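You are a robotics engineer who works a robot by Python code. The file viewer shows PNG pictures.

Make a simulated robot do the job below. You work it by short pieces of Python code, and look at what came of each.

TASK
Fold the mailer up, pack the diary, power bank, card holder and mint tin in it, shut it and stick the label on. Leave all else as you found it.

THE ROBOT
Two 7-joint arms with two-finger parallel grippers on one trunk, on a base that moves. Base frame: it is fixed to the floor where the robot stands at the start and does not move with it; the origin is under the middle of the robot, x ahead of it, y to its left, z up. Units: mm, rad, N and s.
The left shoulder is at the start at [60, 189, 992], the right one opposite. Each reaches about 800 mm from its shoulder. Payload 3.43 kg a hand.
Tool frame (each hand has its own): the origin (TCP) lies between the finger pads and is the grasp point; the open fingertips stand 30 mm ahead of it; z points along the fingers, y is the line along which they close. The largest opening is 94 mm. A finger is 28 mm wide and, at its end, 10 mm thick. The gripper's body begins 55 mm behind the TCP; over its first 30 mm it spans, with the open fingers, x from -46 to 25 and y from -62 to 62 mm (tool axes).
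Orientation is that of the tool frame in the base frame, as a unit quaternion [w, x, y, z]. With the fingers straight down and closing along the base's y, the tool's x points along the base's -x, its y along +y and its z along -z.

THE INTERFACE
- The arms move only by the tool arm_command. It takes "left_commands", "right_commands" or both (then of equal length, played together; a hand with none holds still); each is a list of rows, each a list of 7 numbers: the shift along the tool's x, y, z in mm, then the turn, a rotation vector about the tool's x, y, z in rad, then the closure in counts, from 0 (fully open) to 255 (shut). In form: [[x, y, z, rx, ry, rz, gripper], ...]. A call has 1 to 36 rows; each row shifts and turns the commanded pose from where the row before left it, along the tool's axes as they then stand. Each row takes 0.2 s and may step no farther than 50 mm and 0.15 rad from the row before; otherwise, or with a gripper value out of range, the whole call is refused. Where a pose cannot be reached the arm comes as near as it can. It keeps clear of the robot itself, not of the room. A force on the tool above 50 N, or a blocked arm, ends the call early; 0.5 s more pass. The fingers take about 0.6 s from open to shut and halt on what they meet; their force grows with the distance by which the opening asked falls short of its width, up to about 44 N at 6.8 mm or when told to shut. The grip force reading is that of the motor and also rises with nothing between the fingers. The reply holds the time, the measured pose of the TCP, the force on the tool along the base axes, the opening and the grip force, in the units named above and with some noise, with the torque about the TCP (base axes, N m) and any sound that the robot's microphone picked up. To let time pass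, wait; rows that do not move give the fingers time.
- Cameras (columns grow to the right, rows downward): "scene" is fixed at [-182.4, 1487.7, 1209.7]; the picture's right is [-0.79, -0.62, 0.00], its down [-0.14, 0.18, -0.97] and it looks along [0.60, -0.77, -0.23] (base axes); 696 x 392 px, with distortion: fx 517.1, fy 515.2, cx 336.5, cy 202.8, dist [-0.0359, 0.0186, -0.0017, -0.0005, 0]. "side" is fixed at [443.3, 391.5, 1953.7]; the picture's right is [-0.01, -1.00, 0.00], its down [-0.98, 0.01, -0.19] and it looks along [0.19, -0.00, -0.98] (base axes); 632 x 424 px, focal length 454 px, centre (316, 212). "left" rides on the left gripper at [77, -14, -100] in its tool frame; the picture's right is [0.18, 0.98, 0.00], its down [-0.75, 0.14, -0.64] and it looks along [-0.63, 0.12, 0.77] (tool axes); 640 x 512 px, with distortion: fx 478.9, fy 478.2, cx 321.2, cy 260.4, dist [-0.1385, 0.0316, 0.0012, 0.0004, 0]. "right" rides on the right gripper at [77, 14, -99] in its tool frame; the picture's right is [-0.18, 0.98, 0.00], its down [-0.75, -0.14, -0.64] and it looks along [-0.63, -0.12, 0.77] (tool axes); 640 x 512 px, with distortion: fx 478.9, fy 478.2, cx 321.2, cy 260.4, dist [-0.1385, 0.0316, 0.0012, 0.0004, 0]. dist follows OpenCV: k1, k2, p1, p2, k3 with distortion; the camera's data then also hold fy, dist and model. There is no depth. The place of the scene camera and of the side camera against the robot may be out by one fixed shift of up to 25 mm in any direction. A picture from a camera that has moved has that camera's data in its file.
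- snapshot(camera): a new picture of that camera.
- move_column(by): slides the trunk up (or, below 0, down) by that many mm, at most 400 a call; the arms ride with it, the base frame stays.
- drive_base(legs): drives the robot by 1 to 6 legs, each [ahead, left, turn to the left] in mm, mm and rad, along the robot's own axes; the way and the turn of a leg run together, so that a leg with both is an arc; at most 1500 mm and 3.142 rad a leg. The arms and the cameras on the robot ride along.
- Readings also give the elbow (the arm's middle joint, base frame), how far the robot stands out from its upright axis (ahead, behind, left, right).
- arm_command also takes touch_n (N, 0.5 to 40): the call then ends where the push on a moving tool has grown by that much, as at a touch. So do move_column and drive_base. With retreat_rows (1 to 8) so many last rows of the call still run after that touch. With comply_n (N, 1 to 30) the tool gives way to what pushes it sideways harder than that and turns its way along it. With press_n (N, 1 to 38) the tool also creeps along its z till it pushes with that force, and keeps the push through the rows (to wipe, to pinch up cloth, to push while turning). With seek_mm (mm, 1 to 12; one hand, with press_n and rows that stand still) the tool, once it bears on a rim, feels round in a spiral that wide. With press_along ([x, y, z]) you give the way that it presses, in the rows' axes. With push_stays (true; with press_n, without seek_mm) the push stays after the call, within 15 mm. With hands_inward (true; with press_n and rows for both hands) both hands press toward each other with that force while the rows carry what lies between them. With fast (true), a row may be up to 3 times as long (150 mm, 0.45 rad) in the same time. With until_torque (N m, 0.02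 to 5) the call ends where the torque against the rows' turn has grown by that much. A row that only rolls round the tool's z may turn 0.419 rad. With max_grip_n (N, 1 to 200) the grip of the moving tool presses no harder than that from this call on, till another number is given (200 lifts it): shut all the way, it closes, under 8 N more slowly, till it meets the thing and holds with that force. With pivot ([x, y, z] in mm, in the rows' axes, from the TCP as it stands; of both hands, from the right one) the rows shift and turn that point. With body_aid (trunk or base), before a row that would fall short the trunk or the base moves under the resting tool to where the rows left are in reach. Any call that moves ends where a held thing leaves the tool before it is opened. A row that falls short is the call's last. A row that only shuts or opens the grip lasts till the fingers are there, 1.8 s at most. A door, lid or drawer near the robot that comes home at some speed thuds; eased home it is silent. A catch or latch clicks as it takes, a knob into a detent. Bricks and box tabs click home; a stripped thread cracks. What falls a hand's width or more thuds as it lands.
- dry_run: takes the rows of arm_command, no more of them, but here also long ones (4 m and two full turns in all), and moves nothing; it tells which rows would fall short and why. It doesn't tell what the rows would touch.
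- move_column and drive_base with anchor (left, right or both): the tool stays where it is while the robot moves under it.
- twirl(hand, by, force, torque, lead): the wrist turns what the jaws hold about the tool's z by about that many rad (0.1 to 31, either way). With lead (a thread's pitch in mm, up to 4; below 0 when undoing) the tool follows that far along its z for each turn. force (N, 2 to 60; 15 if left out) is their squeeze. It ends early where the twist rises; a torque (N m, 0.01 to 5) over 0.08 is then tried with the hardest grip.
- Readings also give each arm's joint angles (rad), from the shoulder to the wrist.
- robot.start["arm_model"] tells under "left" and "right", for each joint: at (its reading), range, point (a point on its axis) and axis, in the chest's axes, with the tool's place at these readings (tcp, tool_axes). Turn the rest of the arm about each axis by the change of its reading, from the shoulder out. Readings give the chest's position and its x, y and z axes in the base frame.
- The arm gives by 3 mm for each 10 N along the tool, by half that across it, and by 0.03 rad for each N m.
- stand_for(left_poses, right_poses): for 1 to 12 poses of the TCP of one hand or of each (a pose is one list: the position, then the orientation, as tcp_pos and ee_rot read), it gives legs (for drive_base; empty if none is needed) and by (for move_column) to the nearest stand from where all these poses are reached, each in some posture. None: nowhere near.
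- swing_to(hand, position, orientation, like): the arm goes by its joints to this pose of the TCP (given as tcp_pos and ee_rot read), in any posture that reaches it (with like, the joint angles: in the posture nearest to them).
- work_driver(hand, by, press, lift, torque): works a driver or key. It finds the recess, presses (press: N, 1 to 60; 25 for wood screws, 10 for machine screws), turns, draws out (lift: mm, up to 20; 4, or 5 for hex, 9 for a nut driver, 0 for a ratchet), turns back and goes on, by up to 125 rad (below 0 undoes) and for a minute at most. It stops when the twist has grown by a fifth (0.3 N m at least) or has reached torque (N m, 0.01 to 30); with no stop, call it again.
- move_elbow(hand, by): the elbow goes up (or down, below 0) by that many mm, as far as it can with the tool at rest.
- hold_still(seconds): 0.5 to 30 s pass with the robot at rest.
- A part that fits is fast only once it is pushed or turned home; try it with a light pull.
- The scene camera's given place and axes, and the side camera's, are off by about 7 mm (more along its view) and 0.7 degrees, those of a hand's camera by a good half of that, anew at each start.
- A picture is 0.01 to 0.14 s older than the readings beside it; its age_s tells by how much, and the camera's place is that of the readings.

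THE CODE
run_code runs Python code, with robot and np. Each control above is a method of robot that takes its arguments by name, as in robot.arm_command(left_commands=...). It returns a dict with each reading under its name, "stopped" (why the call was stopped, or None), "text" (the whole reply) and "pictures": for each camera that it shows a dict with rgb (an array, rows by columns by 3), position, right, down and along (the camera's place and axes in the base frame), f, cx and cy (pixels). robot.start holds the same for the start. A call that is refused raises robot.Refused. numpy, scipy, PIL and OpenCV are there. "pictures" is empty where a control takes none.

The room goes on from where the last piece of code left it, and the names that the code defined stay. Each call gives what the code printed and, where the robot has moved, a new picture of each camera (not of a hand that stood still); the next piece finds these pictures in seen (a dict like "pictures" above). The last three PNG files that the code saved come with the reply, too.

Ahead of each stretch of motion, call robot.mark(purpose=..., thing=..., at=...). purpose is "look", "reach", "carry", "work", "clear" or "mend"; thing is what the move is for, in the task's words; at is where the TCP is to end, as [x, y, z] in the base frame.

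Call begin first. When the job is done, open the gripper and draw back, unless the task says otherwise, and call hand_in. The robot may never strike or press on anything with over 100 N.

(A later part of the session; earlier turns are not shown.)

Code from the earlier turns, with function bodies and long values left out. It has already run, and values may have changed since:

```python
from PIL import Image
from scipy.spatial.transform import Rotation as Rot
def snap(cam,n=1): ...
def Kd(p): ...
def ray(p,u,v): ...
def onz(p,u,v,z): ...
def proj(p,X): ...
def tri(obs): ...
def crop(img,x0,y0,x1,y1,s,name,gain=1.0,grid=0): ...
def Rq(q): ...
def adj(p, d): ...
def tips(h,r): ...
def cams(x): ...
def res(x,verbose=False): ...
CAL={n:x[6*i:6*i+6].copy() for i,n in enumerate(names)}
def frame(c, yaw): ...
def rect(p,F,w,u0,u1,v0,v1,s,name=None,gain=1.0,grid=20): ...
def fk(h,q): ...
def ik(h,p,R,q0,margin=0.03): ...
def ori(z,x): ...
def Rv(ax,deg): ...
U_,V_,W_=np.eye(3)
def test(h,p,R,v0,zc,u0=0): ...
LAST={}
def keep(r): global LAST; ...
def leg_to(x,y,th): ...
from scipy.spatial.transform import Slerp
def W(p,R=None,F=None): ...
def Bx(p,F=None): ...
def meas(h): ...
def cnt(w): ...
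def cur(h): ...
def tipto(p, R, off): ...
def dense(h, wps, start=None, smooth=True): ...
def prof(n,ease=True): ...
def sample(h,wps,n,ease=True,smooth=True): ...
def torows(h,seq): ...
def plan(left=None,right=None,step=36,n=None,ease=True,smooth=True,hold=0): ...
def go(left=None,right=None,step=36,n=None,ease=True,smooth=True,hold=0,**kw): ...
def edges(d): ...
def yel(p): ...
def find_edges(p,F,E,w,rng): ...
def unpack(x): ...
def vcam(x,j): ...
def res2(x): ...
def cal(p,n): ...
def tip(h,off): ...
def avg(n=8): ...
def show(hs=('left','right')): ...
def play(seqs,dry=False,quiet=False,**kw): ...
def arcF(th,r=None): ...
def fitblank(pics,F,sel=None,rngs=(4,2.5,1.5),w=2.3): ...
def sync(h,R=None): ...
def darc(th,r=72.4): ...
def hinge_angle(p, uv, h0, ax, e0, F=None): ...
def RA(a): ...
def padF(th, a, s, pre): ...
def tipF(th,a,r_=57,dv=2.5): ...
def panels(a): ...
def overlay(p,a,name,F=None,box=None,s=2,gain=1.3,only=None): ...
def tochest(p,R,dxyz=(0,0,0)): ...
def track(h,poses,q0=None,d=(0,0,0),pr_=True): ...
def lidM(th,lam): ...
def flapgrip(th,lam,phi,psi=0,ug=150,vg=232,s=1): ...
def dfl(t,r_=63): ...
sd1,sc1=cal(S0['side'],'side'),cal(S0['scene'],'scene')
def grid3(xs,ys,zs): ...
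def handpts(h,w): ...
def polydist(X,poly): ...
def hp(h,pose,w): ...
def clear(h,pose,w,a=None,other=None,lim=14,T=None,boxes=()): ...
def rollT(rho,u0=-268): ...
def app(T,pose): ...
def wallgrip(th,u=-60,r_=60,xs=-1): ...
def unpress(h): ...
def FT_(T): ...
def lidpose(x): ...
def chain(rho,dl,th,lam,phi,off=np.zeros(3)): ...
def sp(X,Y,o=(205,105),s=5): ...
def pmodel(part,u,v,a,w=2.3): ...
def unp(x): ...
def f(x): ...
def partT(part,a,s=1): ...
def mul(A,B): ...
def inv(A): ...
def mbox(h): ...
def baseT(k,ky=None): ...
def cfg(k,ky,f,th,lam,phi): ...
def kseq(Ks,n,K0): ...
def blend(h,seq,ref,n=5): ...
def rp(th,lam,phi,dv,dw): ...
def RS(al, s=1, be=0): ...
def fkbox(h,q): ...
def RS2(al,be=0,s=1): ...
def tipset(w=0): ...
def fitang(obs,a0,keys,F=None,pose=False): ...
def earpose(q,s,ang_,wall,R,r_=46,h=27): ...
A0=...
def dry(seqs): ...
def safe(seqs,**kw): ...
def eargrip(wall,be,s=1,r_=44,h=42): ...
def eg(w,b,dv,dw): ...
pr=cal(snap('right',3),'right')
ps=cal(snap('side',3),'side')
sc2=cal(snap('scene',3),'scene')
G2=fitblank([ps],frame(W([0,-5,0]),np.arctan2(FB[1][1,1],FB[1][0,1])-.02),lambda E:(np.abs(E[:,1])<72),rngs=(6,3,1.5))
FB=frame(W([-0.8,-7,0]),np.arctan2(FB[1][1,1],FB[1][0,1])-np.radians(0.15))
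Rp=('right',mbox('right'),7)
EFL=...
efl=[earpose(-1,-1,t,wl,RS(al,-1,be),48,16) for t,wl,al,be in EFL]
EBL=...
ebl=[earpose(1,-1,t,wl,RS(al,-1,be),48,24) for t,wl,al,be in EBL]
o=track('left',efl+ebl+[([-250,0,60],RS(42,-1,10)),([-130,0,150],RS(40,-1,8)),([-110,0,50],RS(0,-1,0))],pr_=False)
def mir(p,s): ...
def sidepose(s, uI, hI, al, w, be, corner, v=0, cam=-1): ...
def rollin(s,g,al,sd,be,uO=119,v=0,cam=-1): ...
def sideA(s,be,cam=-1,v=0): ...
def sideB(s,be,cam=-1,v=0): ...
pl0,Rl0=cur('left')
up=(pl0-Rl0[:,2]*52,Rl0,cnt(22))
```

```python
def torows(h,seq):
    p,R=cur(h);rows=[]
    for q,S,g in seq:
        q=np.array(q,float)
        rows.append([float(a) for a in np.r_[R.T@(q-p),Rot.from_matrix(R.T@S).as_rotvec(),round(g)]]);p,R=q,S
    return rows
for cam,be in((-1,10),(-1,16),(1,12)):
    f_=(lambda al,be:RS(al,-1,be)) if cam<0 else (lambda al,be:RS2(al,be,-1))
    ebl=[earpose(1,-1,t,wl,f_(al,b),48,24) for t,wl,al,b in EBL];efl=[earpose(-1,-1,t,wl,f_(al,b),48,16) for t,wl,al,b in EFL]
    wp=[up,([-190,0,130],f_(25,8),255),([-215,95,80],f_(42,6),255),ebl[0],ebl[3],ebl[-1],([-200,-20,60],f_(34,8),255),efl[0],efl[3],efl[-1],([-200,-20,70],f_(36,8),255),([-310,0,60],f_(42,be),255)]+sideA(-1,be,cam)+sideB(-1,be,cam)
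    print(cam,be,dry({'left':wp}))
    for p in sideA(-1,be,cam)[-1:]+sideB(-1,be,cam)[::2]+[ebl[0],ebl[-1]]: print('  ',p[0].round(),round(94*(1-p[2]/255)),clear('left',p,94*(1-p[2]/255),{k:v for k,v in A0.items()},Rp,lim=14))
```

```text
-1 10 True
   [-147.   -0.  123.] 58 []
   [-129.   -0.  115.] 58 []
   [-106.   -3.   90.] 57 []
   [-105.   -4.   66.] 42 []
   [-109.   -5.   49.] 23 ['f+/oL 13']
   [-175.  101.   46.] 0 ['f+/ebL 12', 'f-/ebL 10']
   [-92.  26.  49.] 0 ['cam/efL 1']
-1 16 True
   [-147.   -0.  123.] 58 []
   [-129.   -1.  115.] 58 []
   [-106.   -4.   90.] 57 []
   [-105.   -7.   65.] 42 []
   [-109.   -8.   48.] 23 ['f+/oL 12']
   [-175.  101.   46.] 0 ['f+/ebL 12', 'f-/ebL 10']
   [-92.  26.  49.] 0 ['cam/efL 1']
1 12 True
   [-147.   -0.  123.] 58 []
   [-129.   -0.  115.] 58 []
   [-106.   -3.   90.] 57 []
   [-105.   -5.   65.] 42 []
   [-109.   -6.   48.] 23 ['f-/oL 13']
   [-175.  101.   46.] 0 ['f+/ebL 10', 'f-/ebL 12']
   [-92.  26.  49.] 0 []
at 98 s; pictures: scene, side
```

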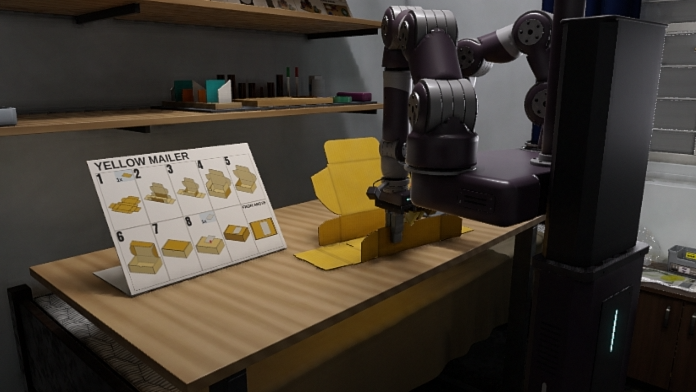

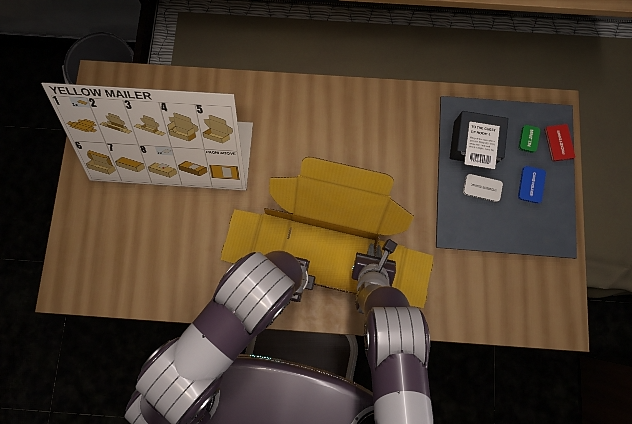

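```python
EBL=[(-20,87,44,2),(8,87,44,4),(35,87,42,7),(62,87,39,10),(88,87,36,13),(112,87,33,16),(133,87,31,18),(146,87,30,19),(151,87,30,19)]
ebl=[earpose(1,-1,t,wl,RS(al,-1,be),48,24) for t,wl,al,be in EBL]
for k,p in zip(EBL,ebl): print(k[0],p[0].round(),clear('left',p,0,dict(A0,ebL=max(k[0],2)),Rp,lim=16))
sl=Slerp([0,1],Rot.from_matrix([Rl0,ebl[0][1]]))
Lw=[up,([-130,-30,150],sl(.42).as_matrix(),cnt(12)),([-212,55,112],sl(.8).as_matrix(),255),([-214,108,76],ebl[0][1],255),(ebl[0][0]+[-14,4,10],ebl[0][1],255)]
sq=plan(Lw,step=38)
for i,p in enumerate(sq['left']):
    c=clear('left',p,94*(1-p[2]/255),A0,Rp,lim=12)
    if c: print(i,p[0].round(),c)
CARD=[('card',([-800,100,0],[-250,330,300]))]
print([clear('left',p,0,boxes=CARD,lim=15) for p in sq['left'][-5:]+ebl[:2]]);print(dry({'left':sq['left']+ebl}))
for k,o in {'cardNR':[(sd1,245.5,189.5),(sc1,287,247.5)],'cardTR':[(sd1,233.5,94),(sc1,247.5,143)]}.items(): print(k,Bx(tri(o)[0]).round(),tri(o)[1])
```

```text
-20 [-173.  106.   45.] []
8 [-184.   83.   46.] ['f+/ebL 3', 'f+/oL 14', 'f-/ebL 0']
35 [-183.   59.   48.] ['f+/ebL 6', 'f+/oL 15', 'f-/ebL 1']
62 [-168.   36.   50.] ['f+/ebL 9', 'f-/ebL 1']
88 [-142.   22.   51.] ['f+/ebL 9', 'f-/ebL 1']
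112 [-124.   19.   52.] ['f+/ebL 8', 'f-/ebL 1']
133 [-107.   22.   52.] ['f+/ebL 6', 'f-/ebL 1']
146 [-97.  27.  52.] ['f+/ebL 4', 'f-/ebL 1']
151 [-93.  30.  52.] ['f+/ebL 4', 'f-/ebL 1']
0 [-58. -70.  80.] ['f-/f 0']
1 [-59. -70. 107.] ['f-/f 5']
[['f+/card 11', 'f-/card 16', 'body/card 0', 'wrist/card 0'], ['f+/card 0', 'f-/card 2', 'body/card 0', 'wrist/card 0'], ['f+/card 0', 'f-/card 0', 'body/card 0', 'wrist/card 0'], ['f+/card 0', 'f-/card 11', 'body/card 0', 'wrist/card 0'], ['f+/card 13', 'f-/card 24', 'body/card 0', 'wrist/card 0'], ['body/card 0', 'wrist/card 0'], ['f+/card 17', 'body/card 0', 'wrist/card 0']]
True
cardNR [-250.  124.    4.] [array([0.3, 0.4]), array([-0.5, -0.1])]
cardTR [-273.  272.  263.] [array([0.7, 0.7]), array([-0.7, -0.3])]
at 98 s; pictures: scene, side
```

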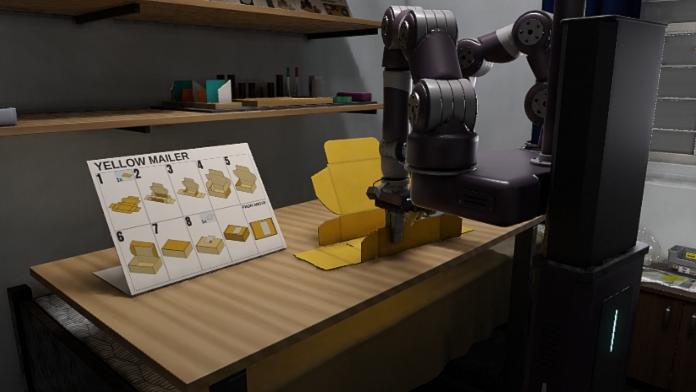

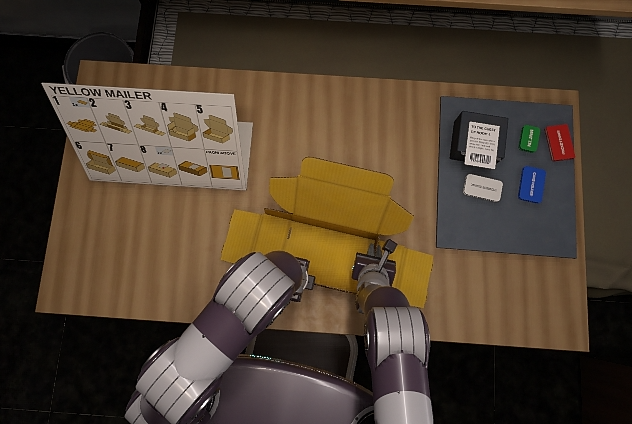

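```python
CW=[tri(o)[0] for o in([(sd1,245.5,189.5),(sc1,287,247.5)],[(sd1,233.5,94),(sc1,247.5,143)],[(sd1,41.5,82.5),(sc1,86.5,161)],[(sd1,90,180.5),(sc1,131,295)])]
print([Bx(c).round() for c in CW])
def cardd(h,p,w=0): 
    poly=np.array([Bx(c) for c in CW]);return round(min(polydist(X,poly).min() for X in hp(h,p,w).values()))
up=(pl0-Rl0[:,2]*52+[0,-8,0],Rl0,cnt(34))
Lw=[up,([-130,-35,150],sl(.42).as_matrix(),cnt(16)),([-212,50,112],sl(.8).as_matrix(),255),([-212,104,76],ebl[0][1],255),(ebl[0][0]+[-12,3,8],ebl[0][1],255)]
sq=plan(Lw,step=38)
print([cardd('left',p) for p in sq['left']+ebl[:3]])
for i,p in enumerate(sq['left']):
    c=clear('left',p,94*(1-p[2]/255),A0,Rp,lim=12)
    if c: print(i,p[0].round(),c)
```

```text
[array([-250.,  124.,    4.]), array([-273.,  272.,  263.]), array([-686.,  203.,  264.]), array([-662.,   53.,    6.])]
[258, 270, 275, 267, 255, 241, 227, 211, 190, 164, 139, 116, 94, 74, 47, 26, 17, 18, 20, 36, 60]
0 [-58. -72.  80.] ['f-/f 3']
1 [-59. -77. 107.] ['f-/f 6']
at 98 s; pictures: none, as the robot has not moved
```

```python
EBL[0]=(-16,87,41,3);EBL[1]=(8,87,41,4)
ebl=[earpose(1,-1,t,wl,RS(al,-1,be),48,24) for t,wl,al,be in EBL]
sl=Slerp([0,1],Rot.from_matrix([Rl0,ebl[0][1]]))
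Lw=[up,([-130,-35,150],sl(.42).as_matrix(),cnt(16)),([-212,45,114],sl(.8).as_matrix(),255),([-208,98,82],ebl[0][1],255),(ebl[0][0]+[-12,2,12],ebl[0][1],255)]
sq=plan(Lw,step=38);print(min(cardd('left',p) for p in sq['left']+ebl[:3]),[clear('left',p,0,A0,Rp,lim=8) for p in sq['left'][-5:]+ebl[:1]])
pR0,RR0=cur('right');T_=(Rv(V_,-2),np.array([113,0,0.])-Rv(V_,-2)@[113,0,0]+[0,0,-1.2])
holdR=app(T_,(pR0,RR0,255))
sq['left']=[(pl0+[0,-4,0],Rl0,cnt(34))]+sq['left'];sq['right']=[(pR0,RR0,255)]+[holdR]*(len(sq['left'])-1)
robot.mark(purpose='reach',thing='mailer back left ear',at=W(ebl[0][0]).tolist())
r=safe(sq)
ps=cal(snap('side',3),'side');sc2=cal(snap('scene',3),'scene');pl=cal(snap('left',3),'left')
G2=fitblank([ps],FB,lambda E:(np.abs(E[:,1])<72),rngs=(6,3,1.5))
overlay(pl,A0,'a.png',G2,None,2,1.4)
overlay(sc2,A0,'b.png',G2,(270,110,490,280),5)
```

```text
26 [[], [], [], [], [], []]
None | time: 102.7
left tcp [-184.2  104.1   57.8] off [ 2.2 -0.1 -0.4] [ 0.1 -0.  -0.4] F [-0.3 -0.4 -0.4] T [ 0.01  0.02 -0.01] w 0.2 g 34.5
right tcp [110.9  26.8  40.8] off [-1.6 -1.4  4.6] [ 1.1  1.2 -0.1] F [ 3.2 -0.1 12.2] T [ 0.43  0.54 -0.19] w 6.5 g 30.7
edges [38] shift [-2.2 -1.7  0. ] turn -0.44 res 0.49
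at 103 s; pictures: scene, left, side, a.png, b.png
```

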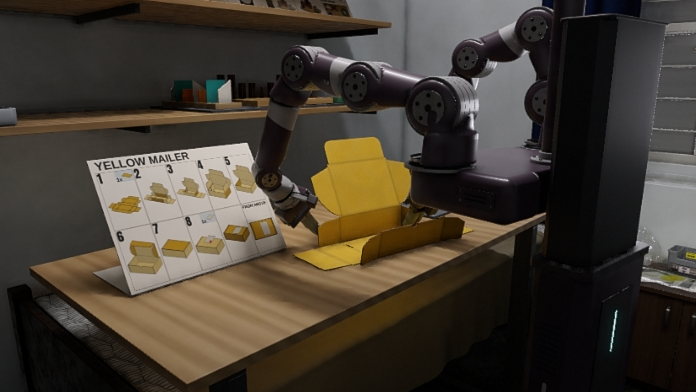

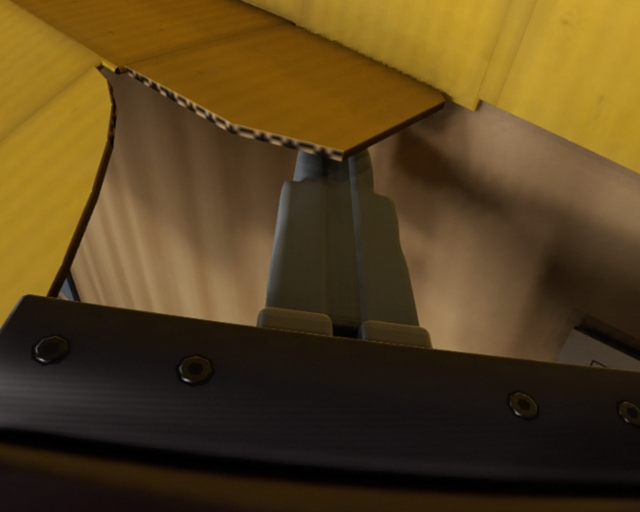

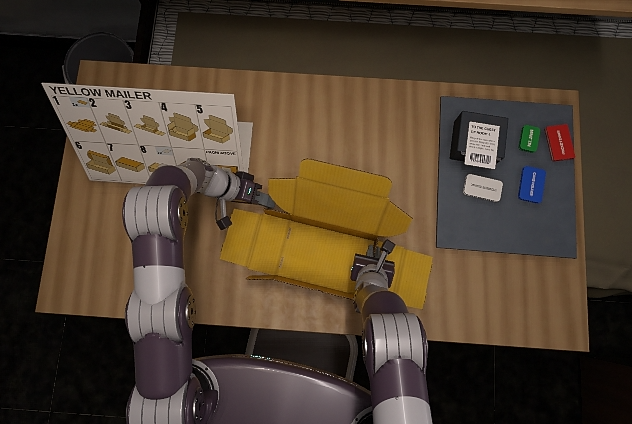

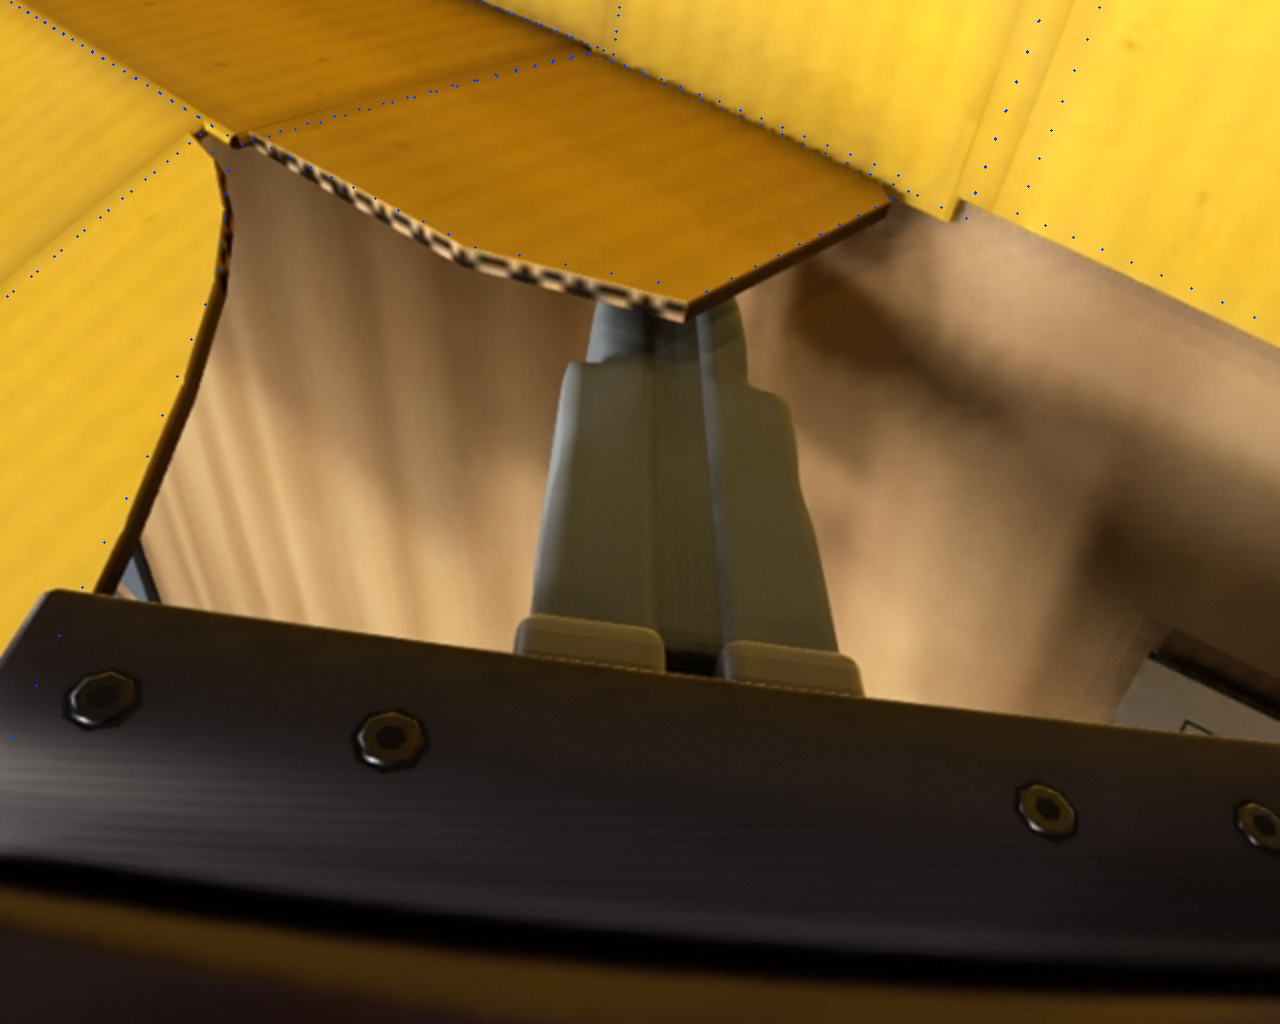

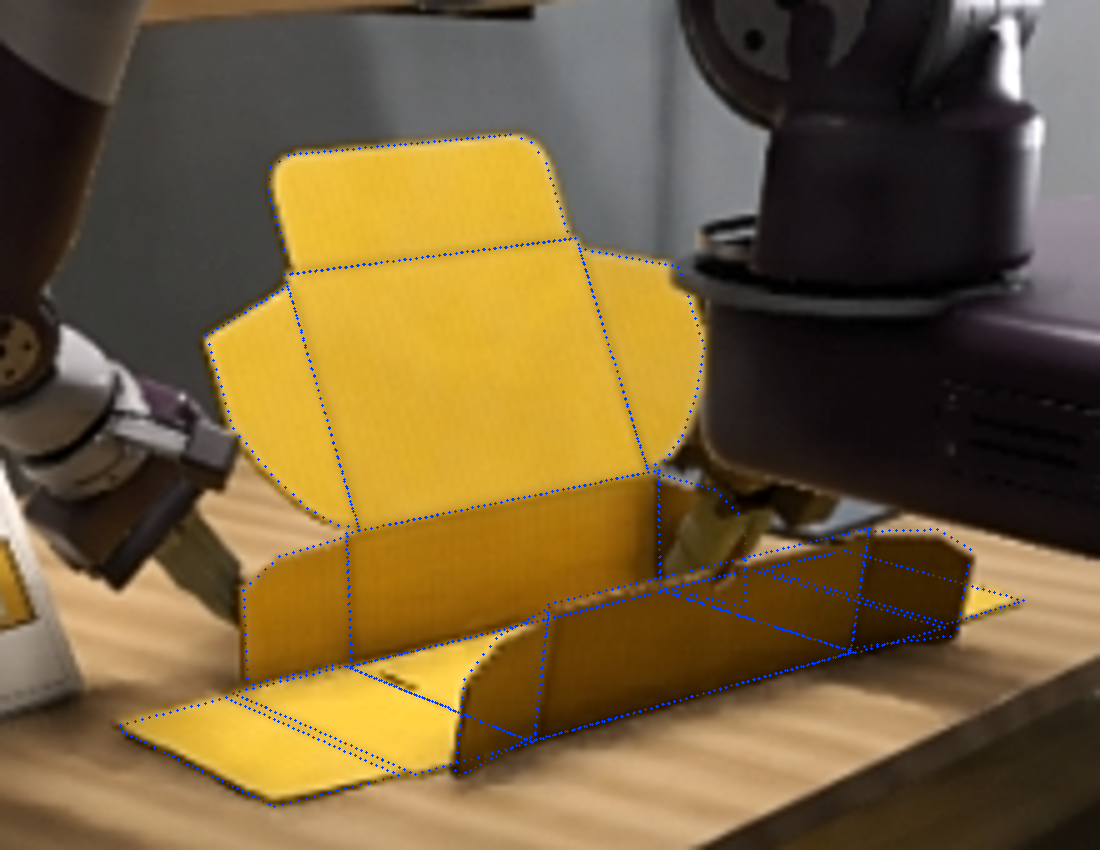

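```python
FB=frame(W([-1,-1.2,0]),np.arctan2(FB[1][1,1],FB[1][0,1])-np.radians(0.3));A0.update(f=81)
ebl=[earpose(1,-1,t,wl,RS(al,-1,be),48,24) for t,wl,al,be in EBL]
robot.mark(purpose='work',thing='mailer back left ear (fold in)',at=W(ebl[-1][0]).tolist())
s=sample('left',ebl[1:],12);s+=[s[-1]]*3
r=safe({'left':s});show(['right'])
pl=cal(snap('left',3),'left');ps=cal(snap('side',3),'side')
G2=fitblank([ps],FB,lambda E:(np.abs(E[:,1])<72),rngs=(8,4,2,1.5))
overlay(pl,dict(A0,ebL=150),'a.png',FB,None,2,1.4)
```

```text
None | time: 105.8
left tcp [-97.2  26.3  51.9] off [-3.8 -3.7  0.3] [ 0.4 -2.1 -0.2] Fm [-15.6  -1.1   1.8] T [ 0.11 -1.2  -0.14] w 0.2 g 34.4
right tcp [112.6  26.7  40.7] off [-0.7 -3.2  4.5] [ 0.9  1.4 -1.3] Fm [10.6 -2.3 12.3] T [ 0.31  0.91 -0.57] w 8.4 g 38.8
edges [3] shift [ 12.8 -56.4   0. ] turn 16.74 res 0.06
at 106 s; pictures: scene, left, side, a.png
```

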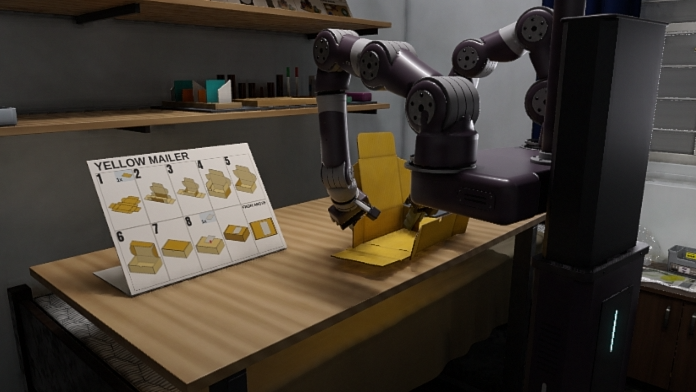

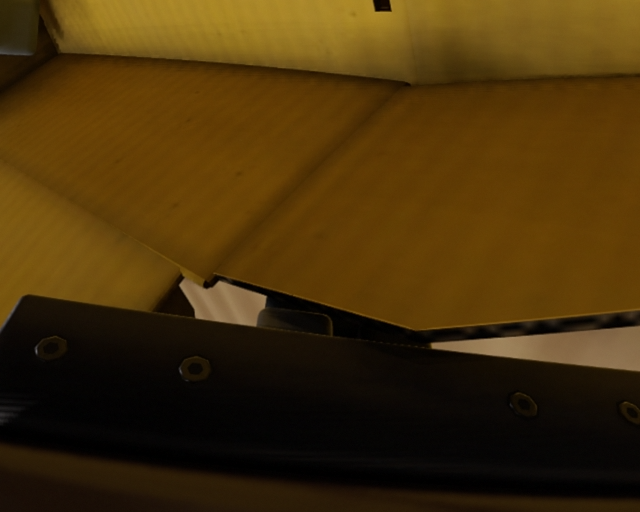

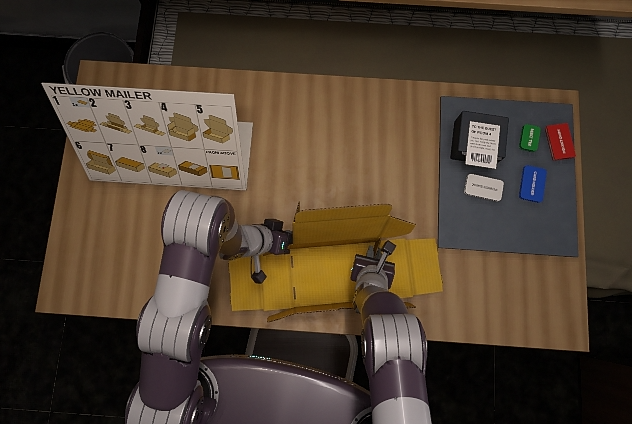

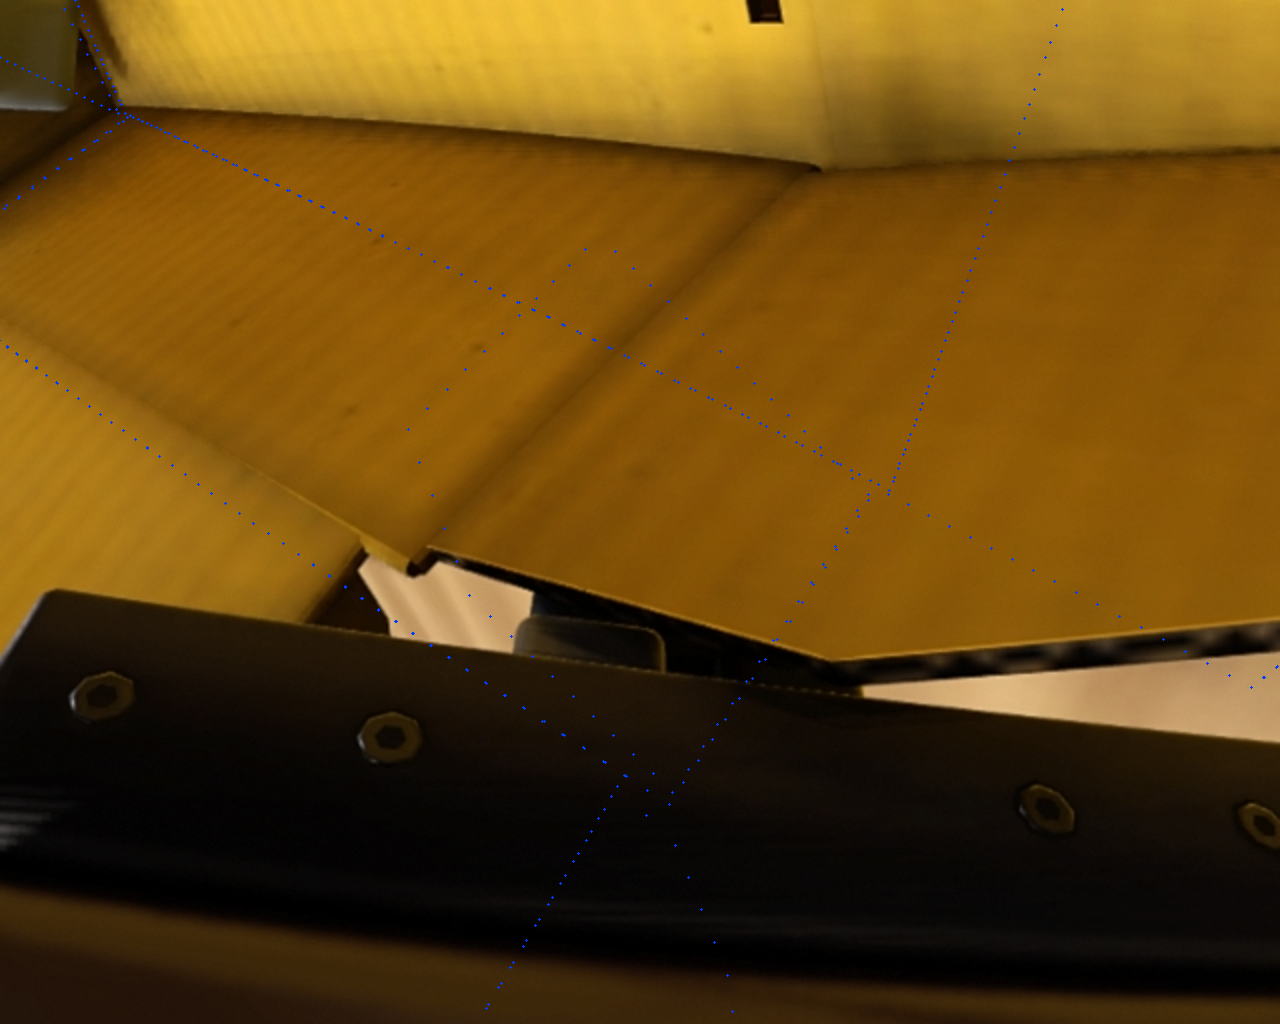

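```python
sc2=cal(snap('scene',3),'scene');pr=cal(snap('right',3),'right')
crop(ps['rgb'],215,190,455,330,5,'a.png',1.4,10)
crop(sc2['rgb'],310,120,490,280,6,'b.png',1.4,10)
Image.fromarray(pr['rgb']).save('c.png')
```

```text
at 106 s; pictures: a.png, b.png, c.png
```

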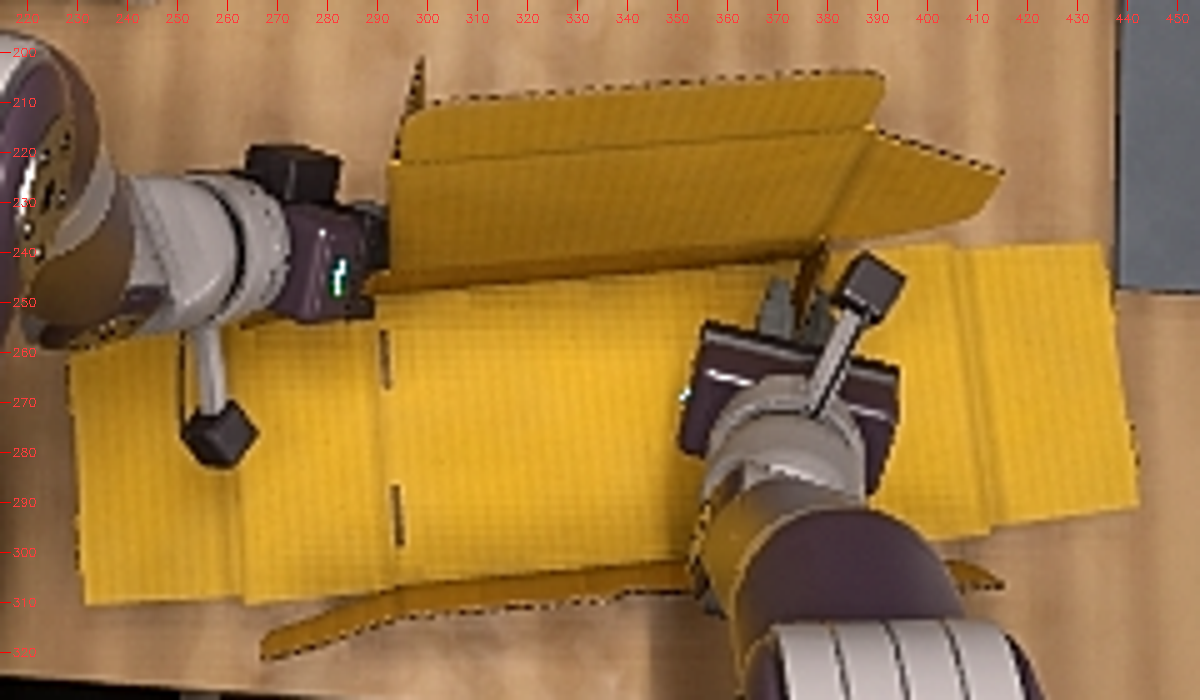

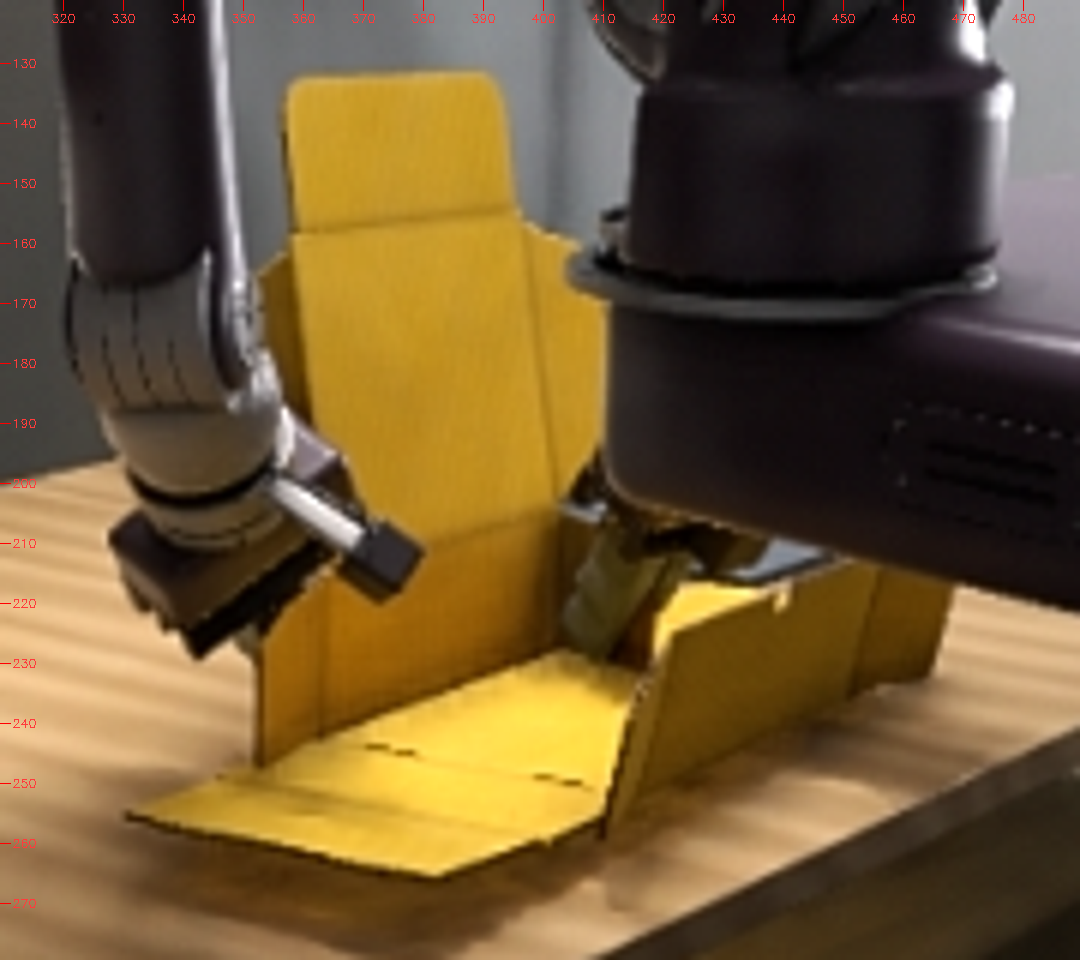

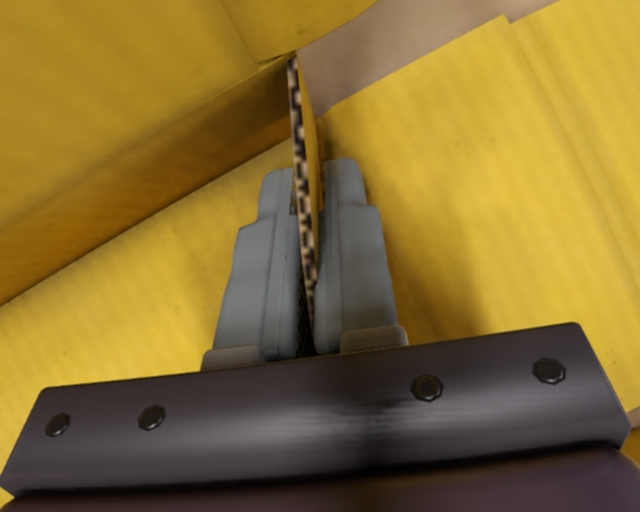

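```python
def earhand(hinge,e,t,r_,h,camout=True):
    e=np.array([e[0],e[1],0.]);e/=np.linalg.norm(e);t=np.radians(t)
    z=-W_*np.cos(t)-e*np.sin(t);return np.array([hinge[0],hinge[1],0.])+e*r_+[0,0,h],ori(z,e if camout else -e)
pl0,Rl0=cur('left')
hv=earhand((-104,7),(-np.cos(.38),-np.sin(.38)),15,76,135)
sl=Slerp([0,1],Rot.from_matrix([Rl0,hv[1]]))
Lw=[(pl0+[-35,5,3],Rl0,255),([-178,30,76],sl(.15).as_matrix(),255),([-192,8,122],sl(.65).as_matrix(),cnt(20)),hv+(cnt(40),)]
sq=plan(Lw,step=34);print(min(cardd('left',p) for p in sq['left']))
robot.mark(purpose='mend',thing='mailer back left ear',at=W(hv[0]).tolist())
r=safe(sq);show(['right'])
ps=cal(snap('side',3),'side');sc2=cal(snap('scene',3),'scene');pl=cal(snap('left',3),'left')
Fy=frame(W([21,-30,0]),np.arctan2(FB[1][1,1],FB[1][0,1])+np.radians(16))
G2=fitblank([ps],Fy,lambda E:(np.abs(E[:,1])<72),rngs=(10,6,3,1.5));print(Bx(G2[0]))
overlay(pl,dict(A0,ebR=106,flL=-35),'a.png',G2,None,2,1.4)
overlay(sc2,dict(A0,ebR=106,flL=-35),'b.png',G2,(290,110,490,290),5)
overlay(ps,dict(A0,ebR=106,flL=-35),'c.png',G2,(215,170,455,330),5)
```

```text
111
None | time: 109.6
left tcp [-174.   -21.5  135.7] off [ 0.5 -0.3  0.7] [ 0.2 -0.2 -0.5] F [ 0.1  0.  -0.1] T [-0.01 -0.   -0.03] w 40.0 g 0.0
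right tcp [112.4  29.8  39.8] off [-0.9 -0.2  3.6] [ 0.8  0.7 -0.2] F [3.  0.1 8.5] T [ 0.19  0.42 -0.09] w 6.8 g 30.4
edges [24] shift [6.5 1.5 0. ] turn 1.09 res 0.39
[ 26.79194663 -26.78007167   0.        ]
at 110 s; pictures: scene, left, side, a.png, b.png, c.png
```

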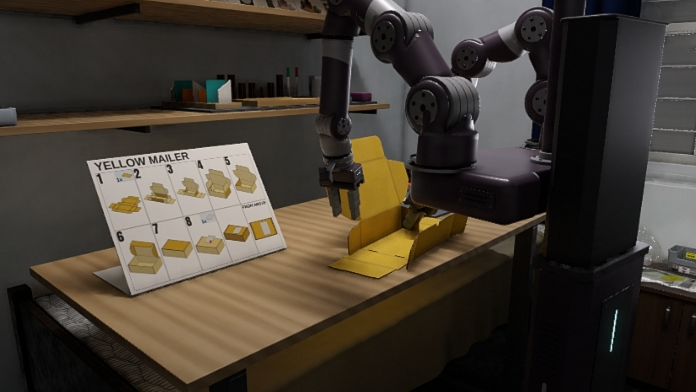

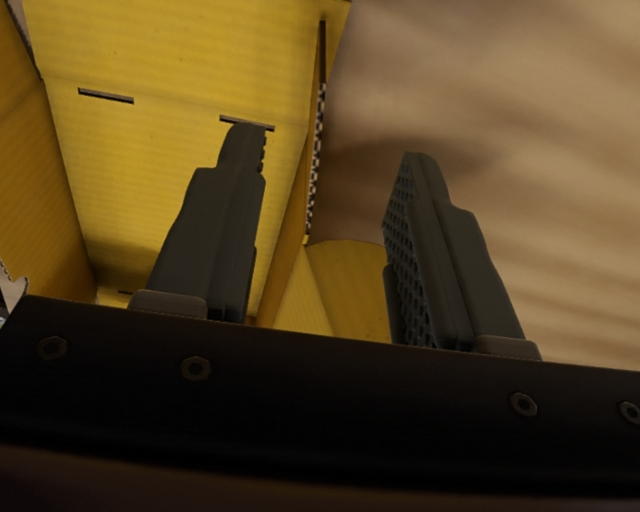

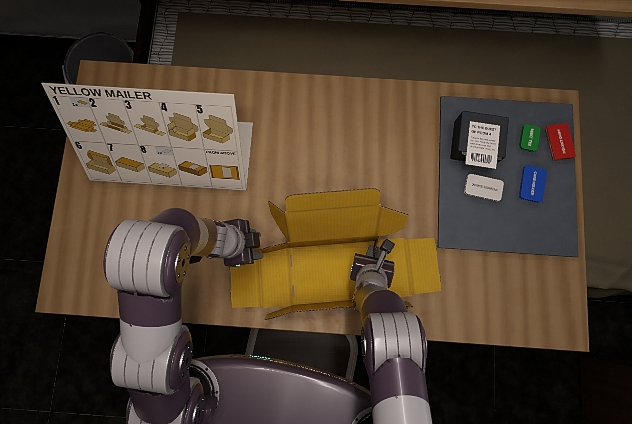

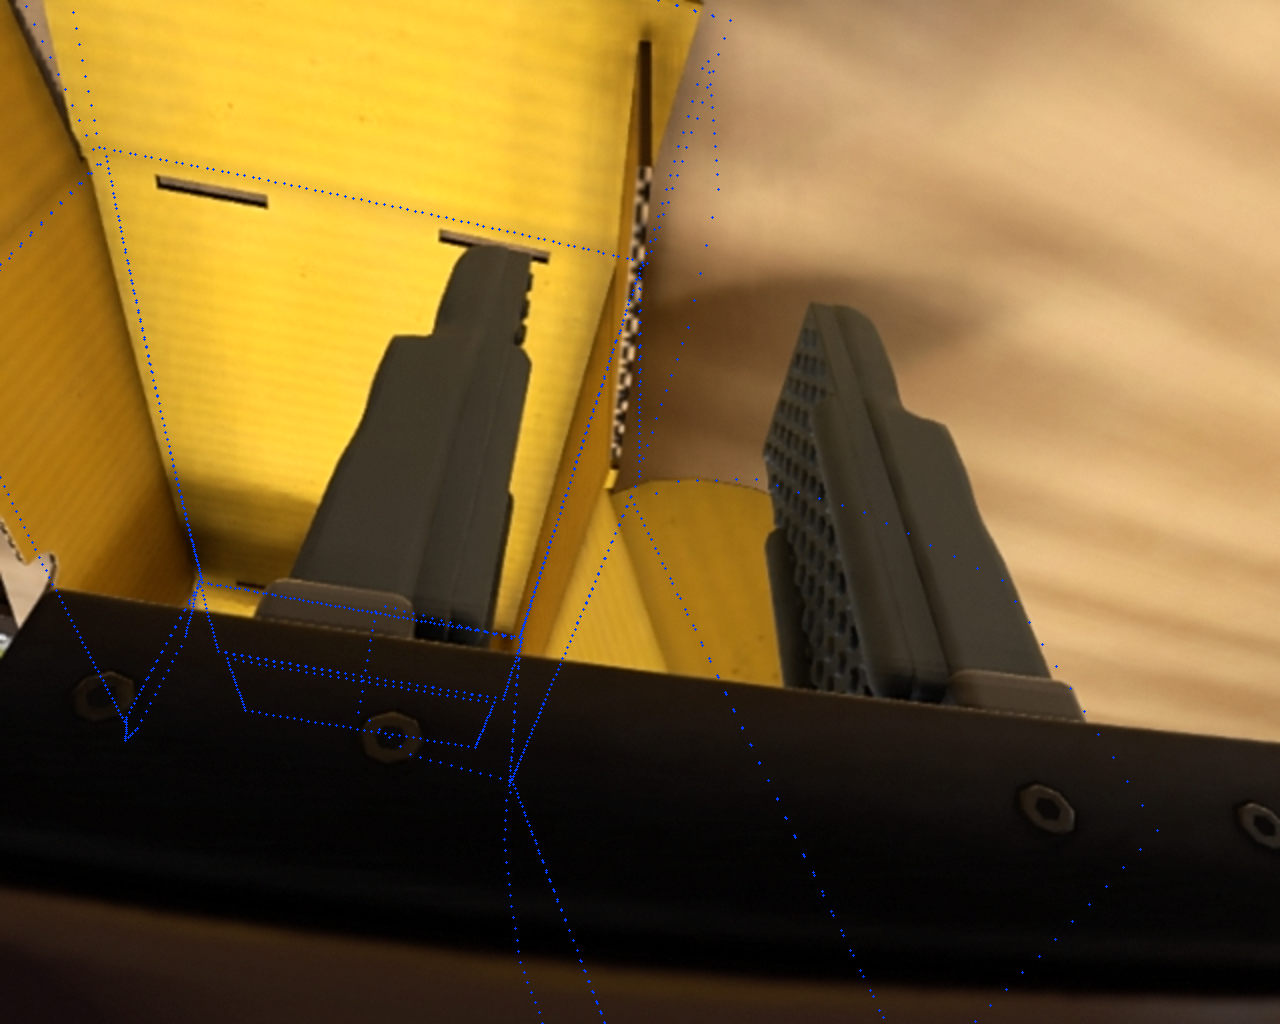

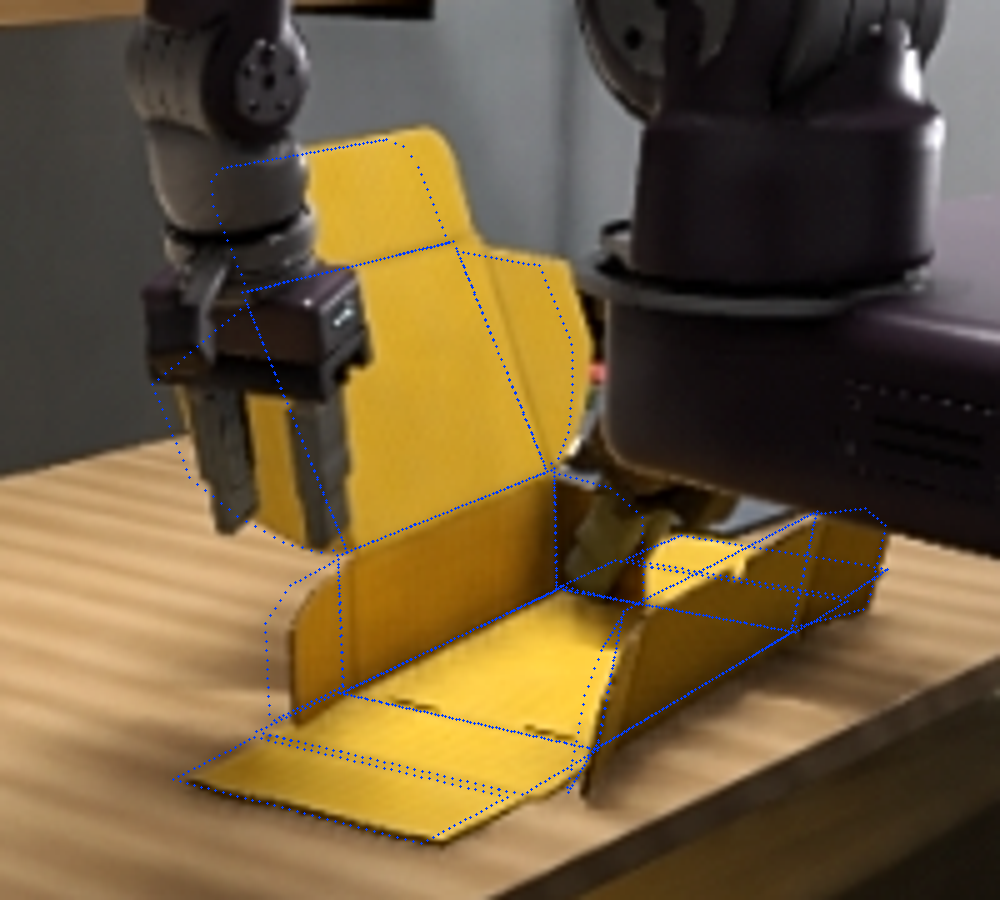

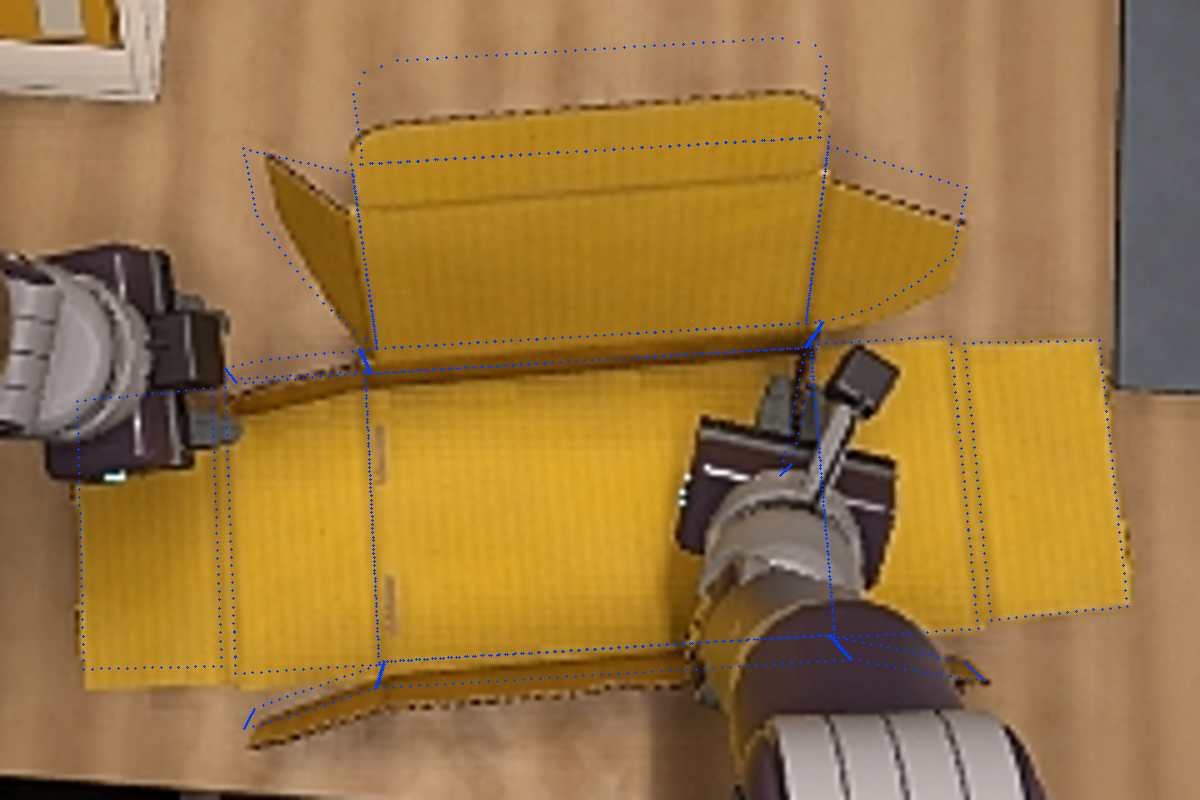

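```python
sd=cal(snap('side',4),'side');sc=cal(snap('scene',4),'scene');pl=snap('left',3);pr=snap('right',3)
crop(sd['rgb'],200,90,440,290,4,'a.png',1.2)
crop(sc['rgb'],230,130,480,300,4,'b.png',1.2)
Image.fromarray(np.hstack([pl['rgb'],pr['rgb']])).save('c.png')
```

```text
at 110 s; pictures: a.png, b.png, c.png
```

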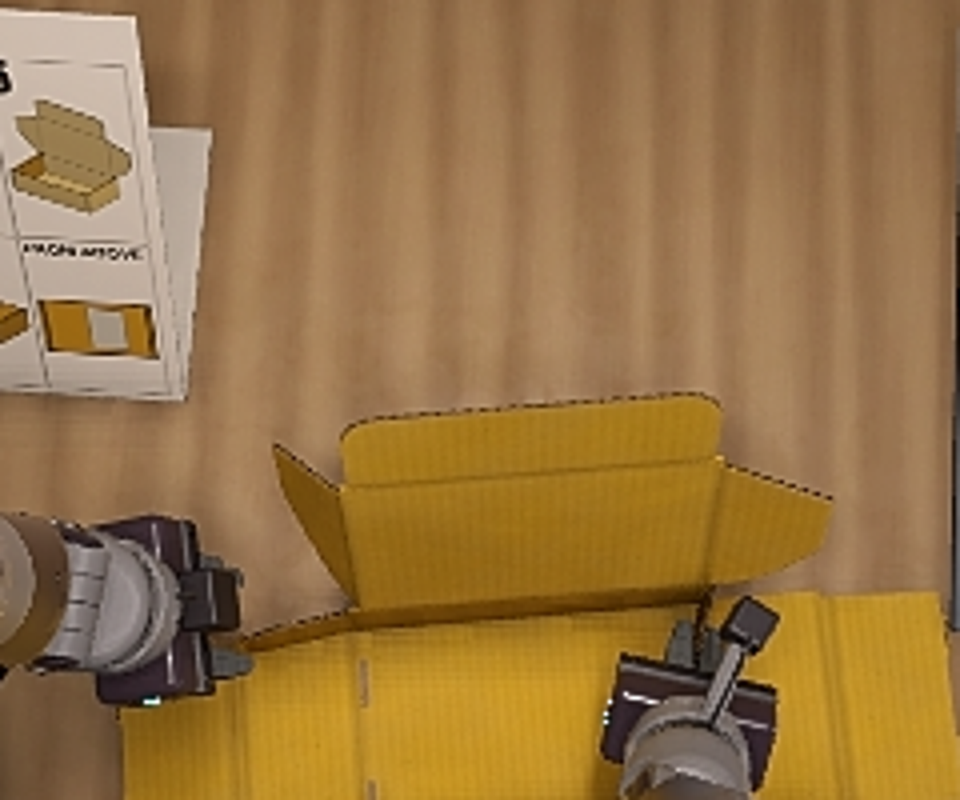

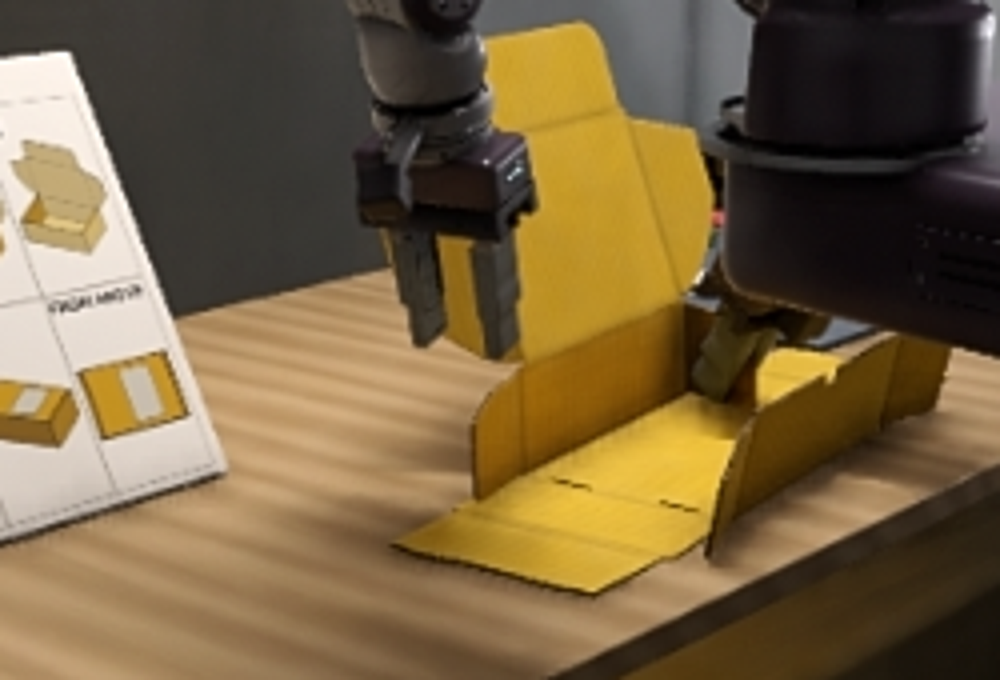

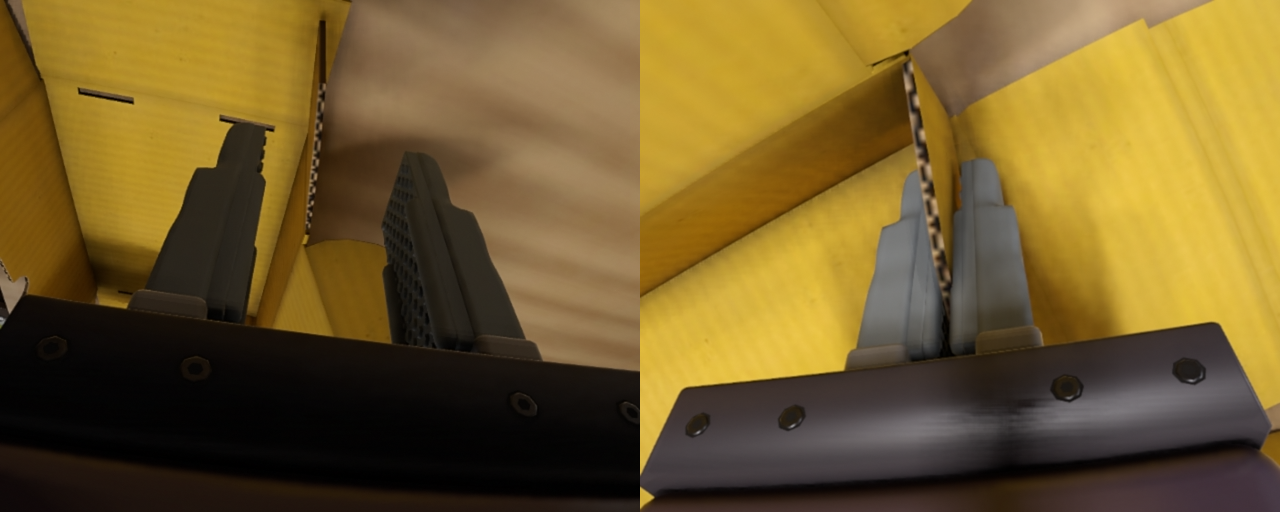

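```python
pl=cal(snap('left',4),'left');pr=cal(snap('right',4),'right')
crop(pl['rgb'],0,0,400,340,3,'a.png',1.5,grid=20)
A1=dict(A0,ebL=10,flL=-50,lid=-18,b=87)
overlay(sd,A1,'b.png',F=G2,box=(200,150,460,330),s=4)
overlay(pl,A1,'c.png',F=G2,s=2)
print(CAL.keys())
```

```text
dict_keys(['side', 'scene', 'left', 'right'])
at 110 s; pictures: a.png, b.png, c.png
```

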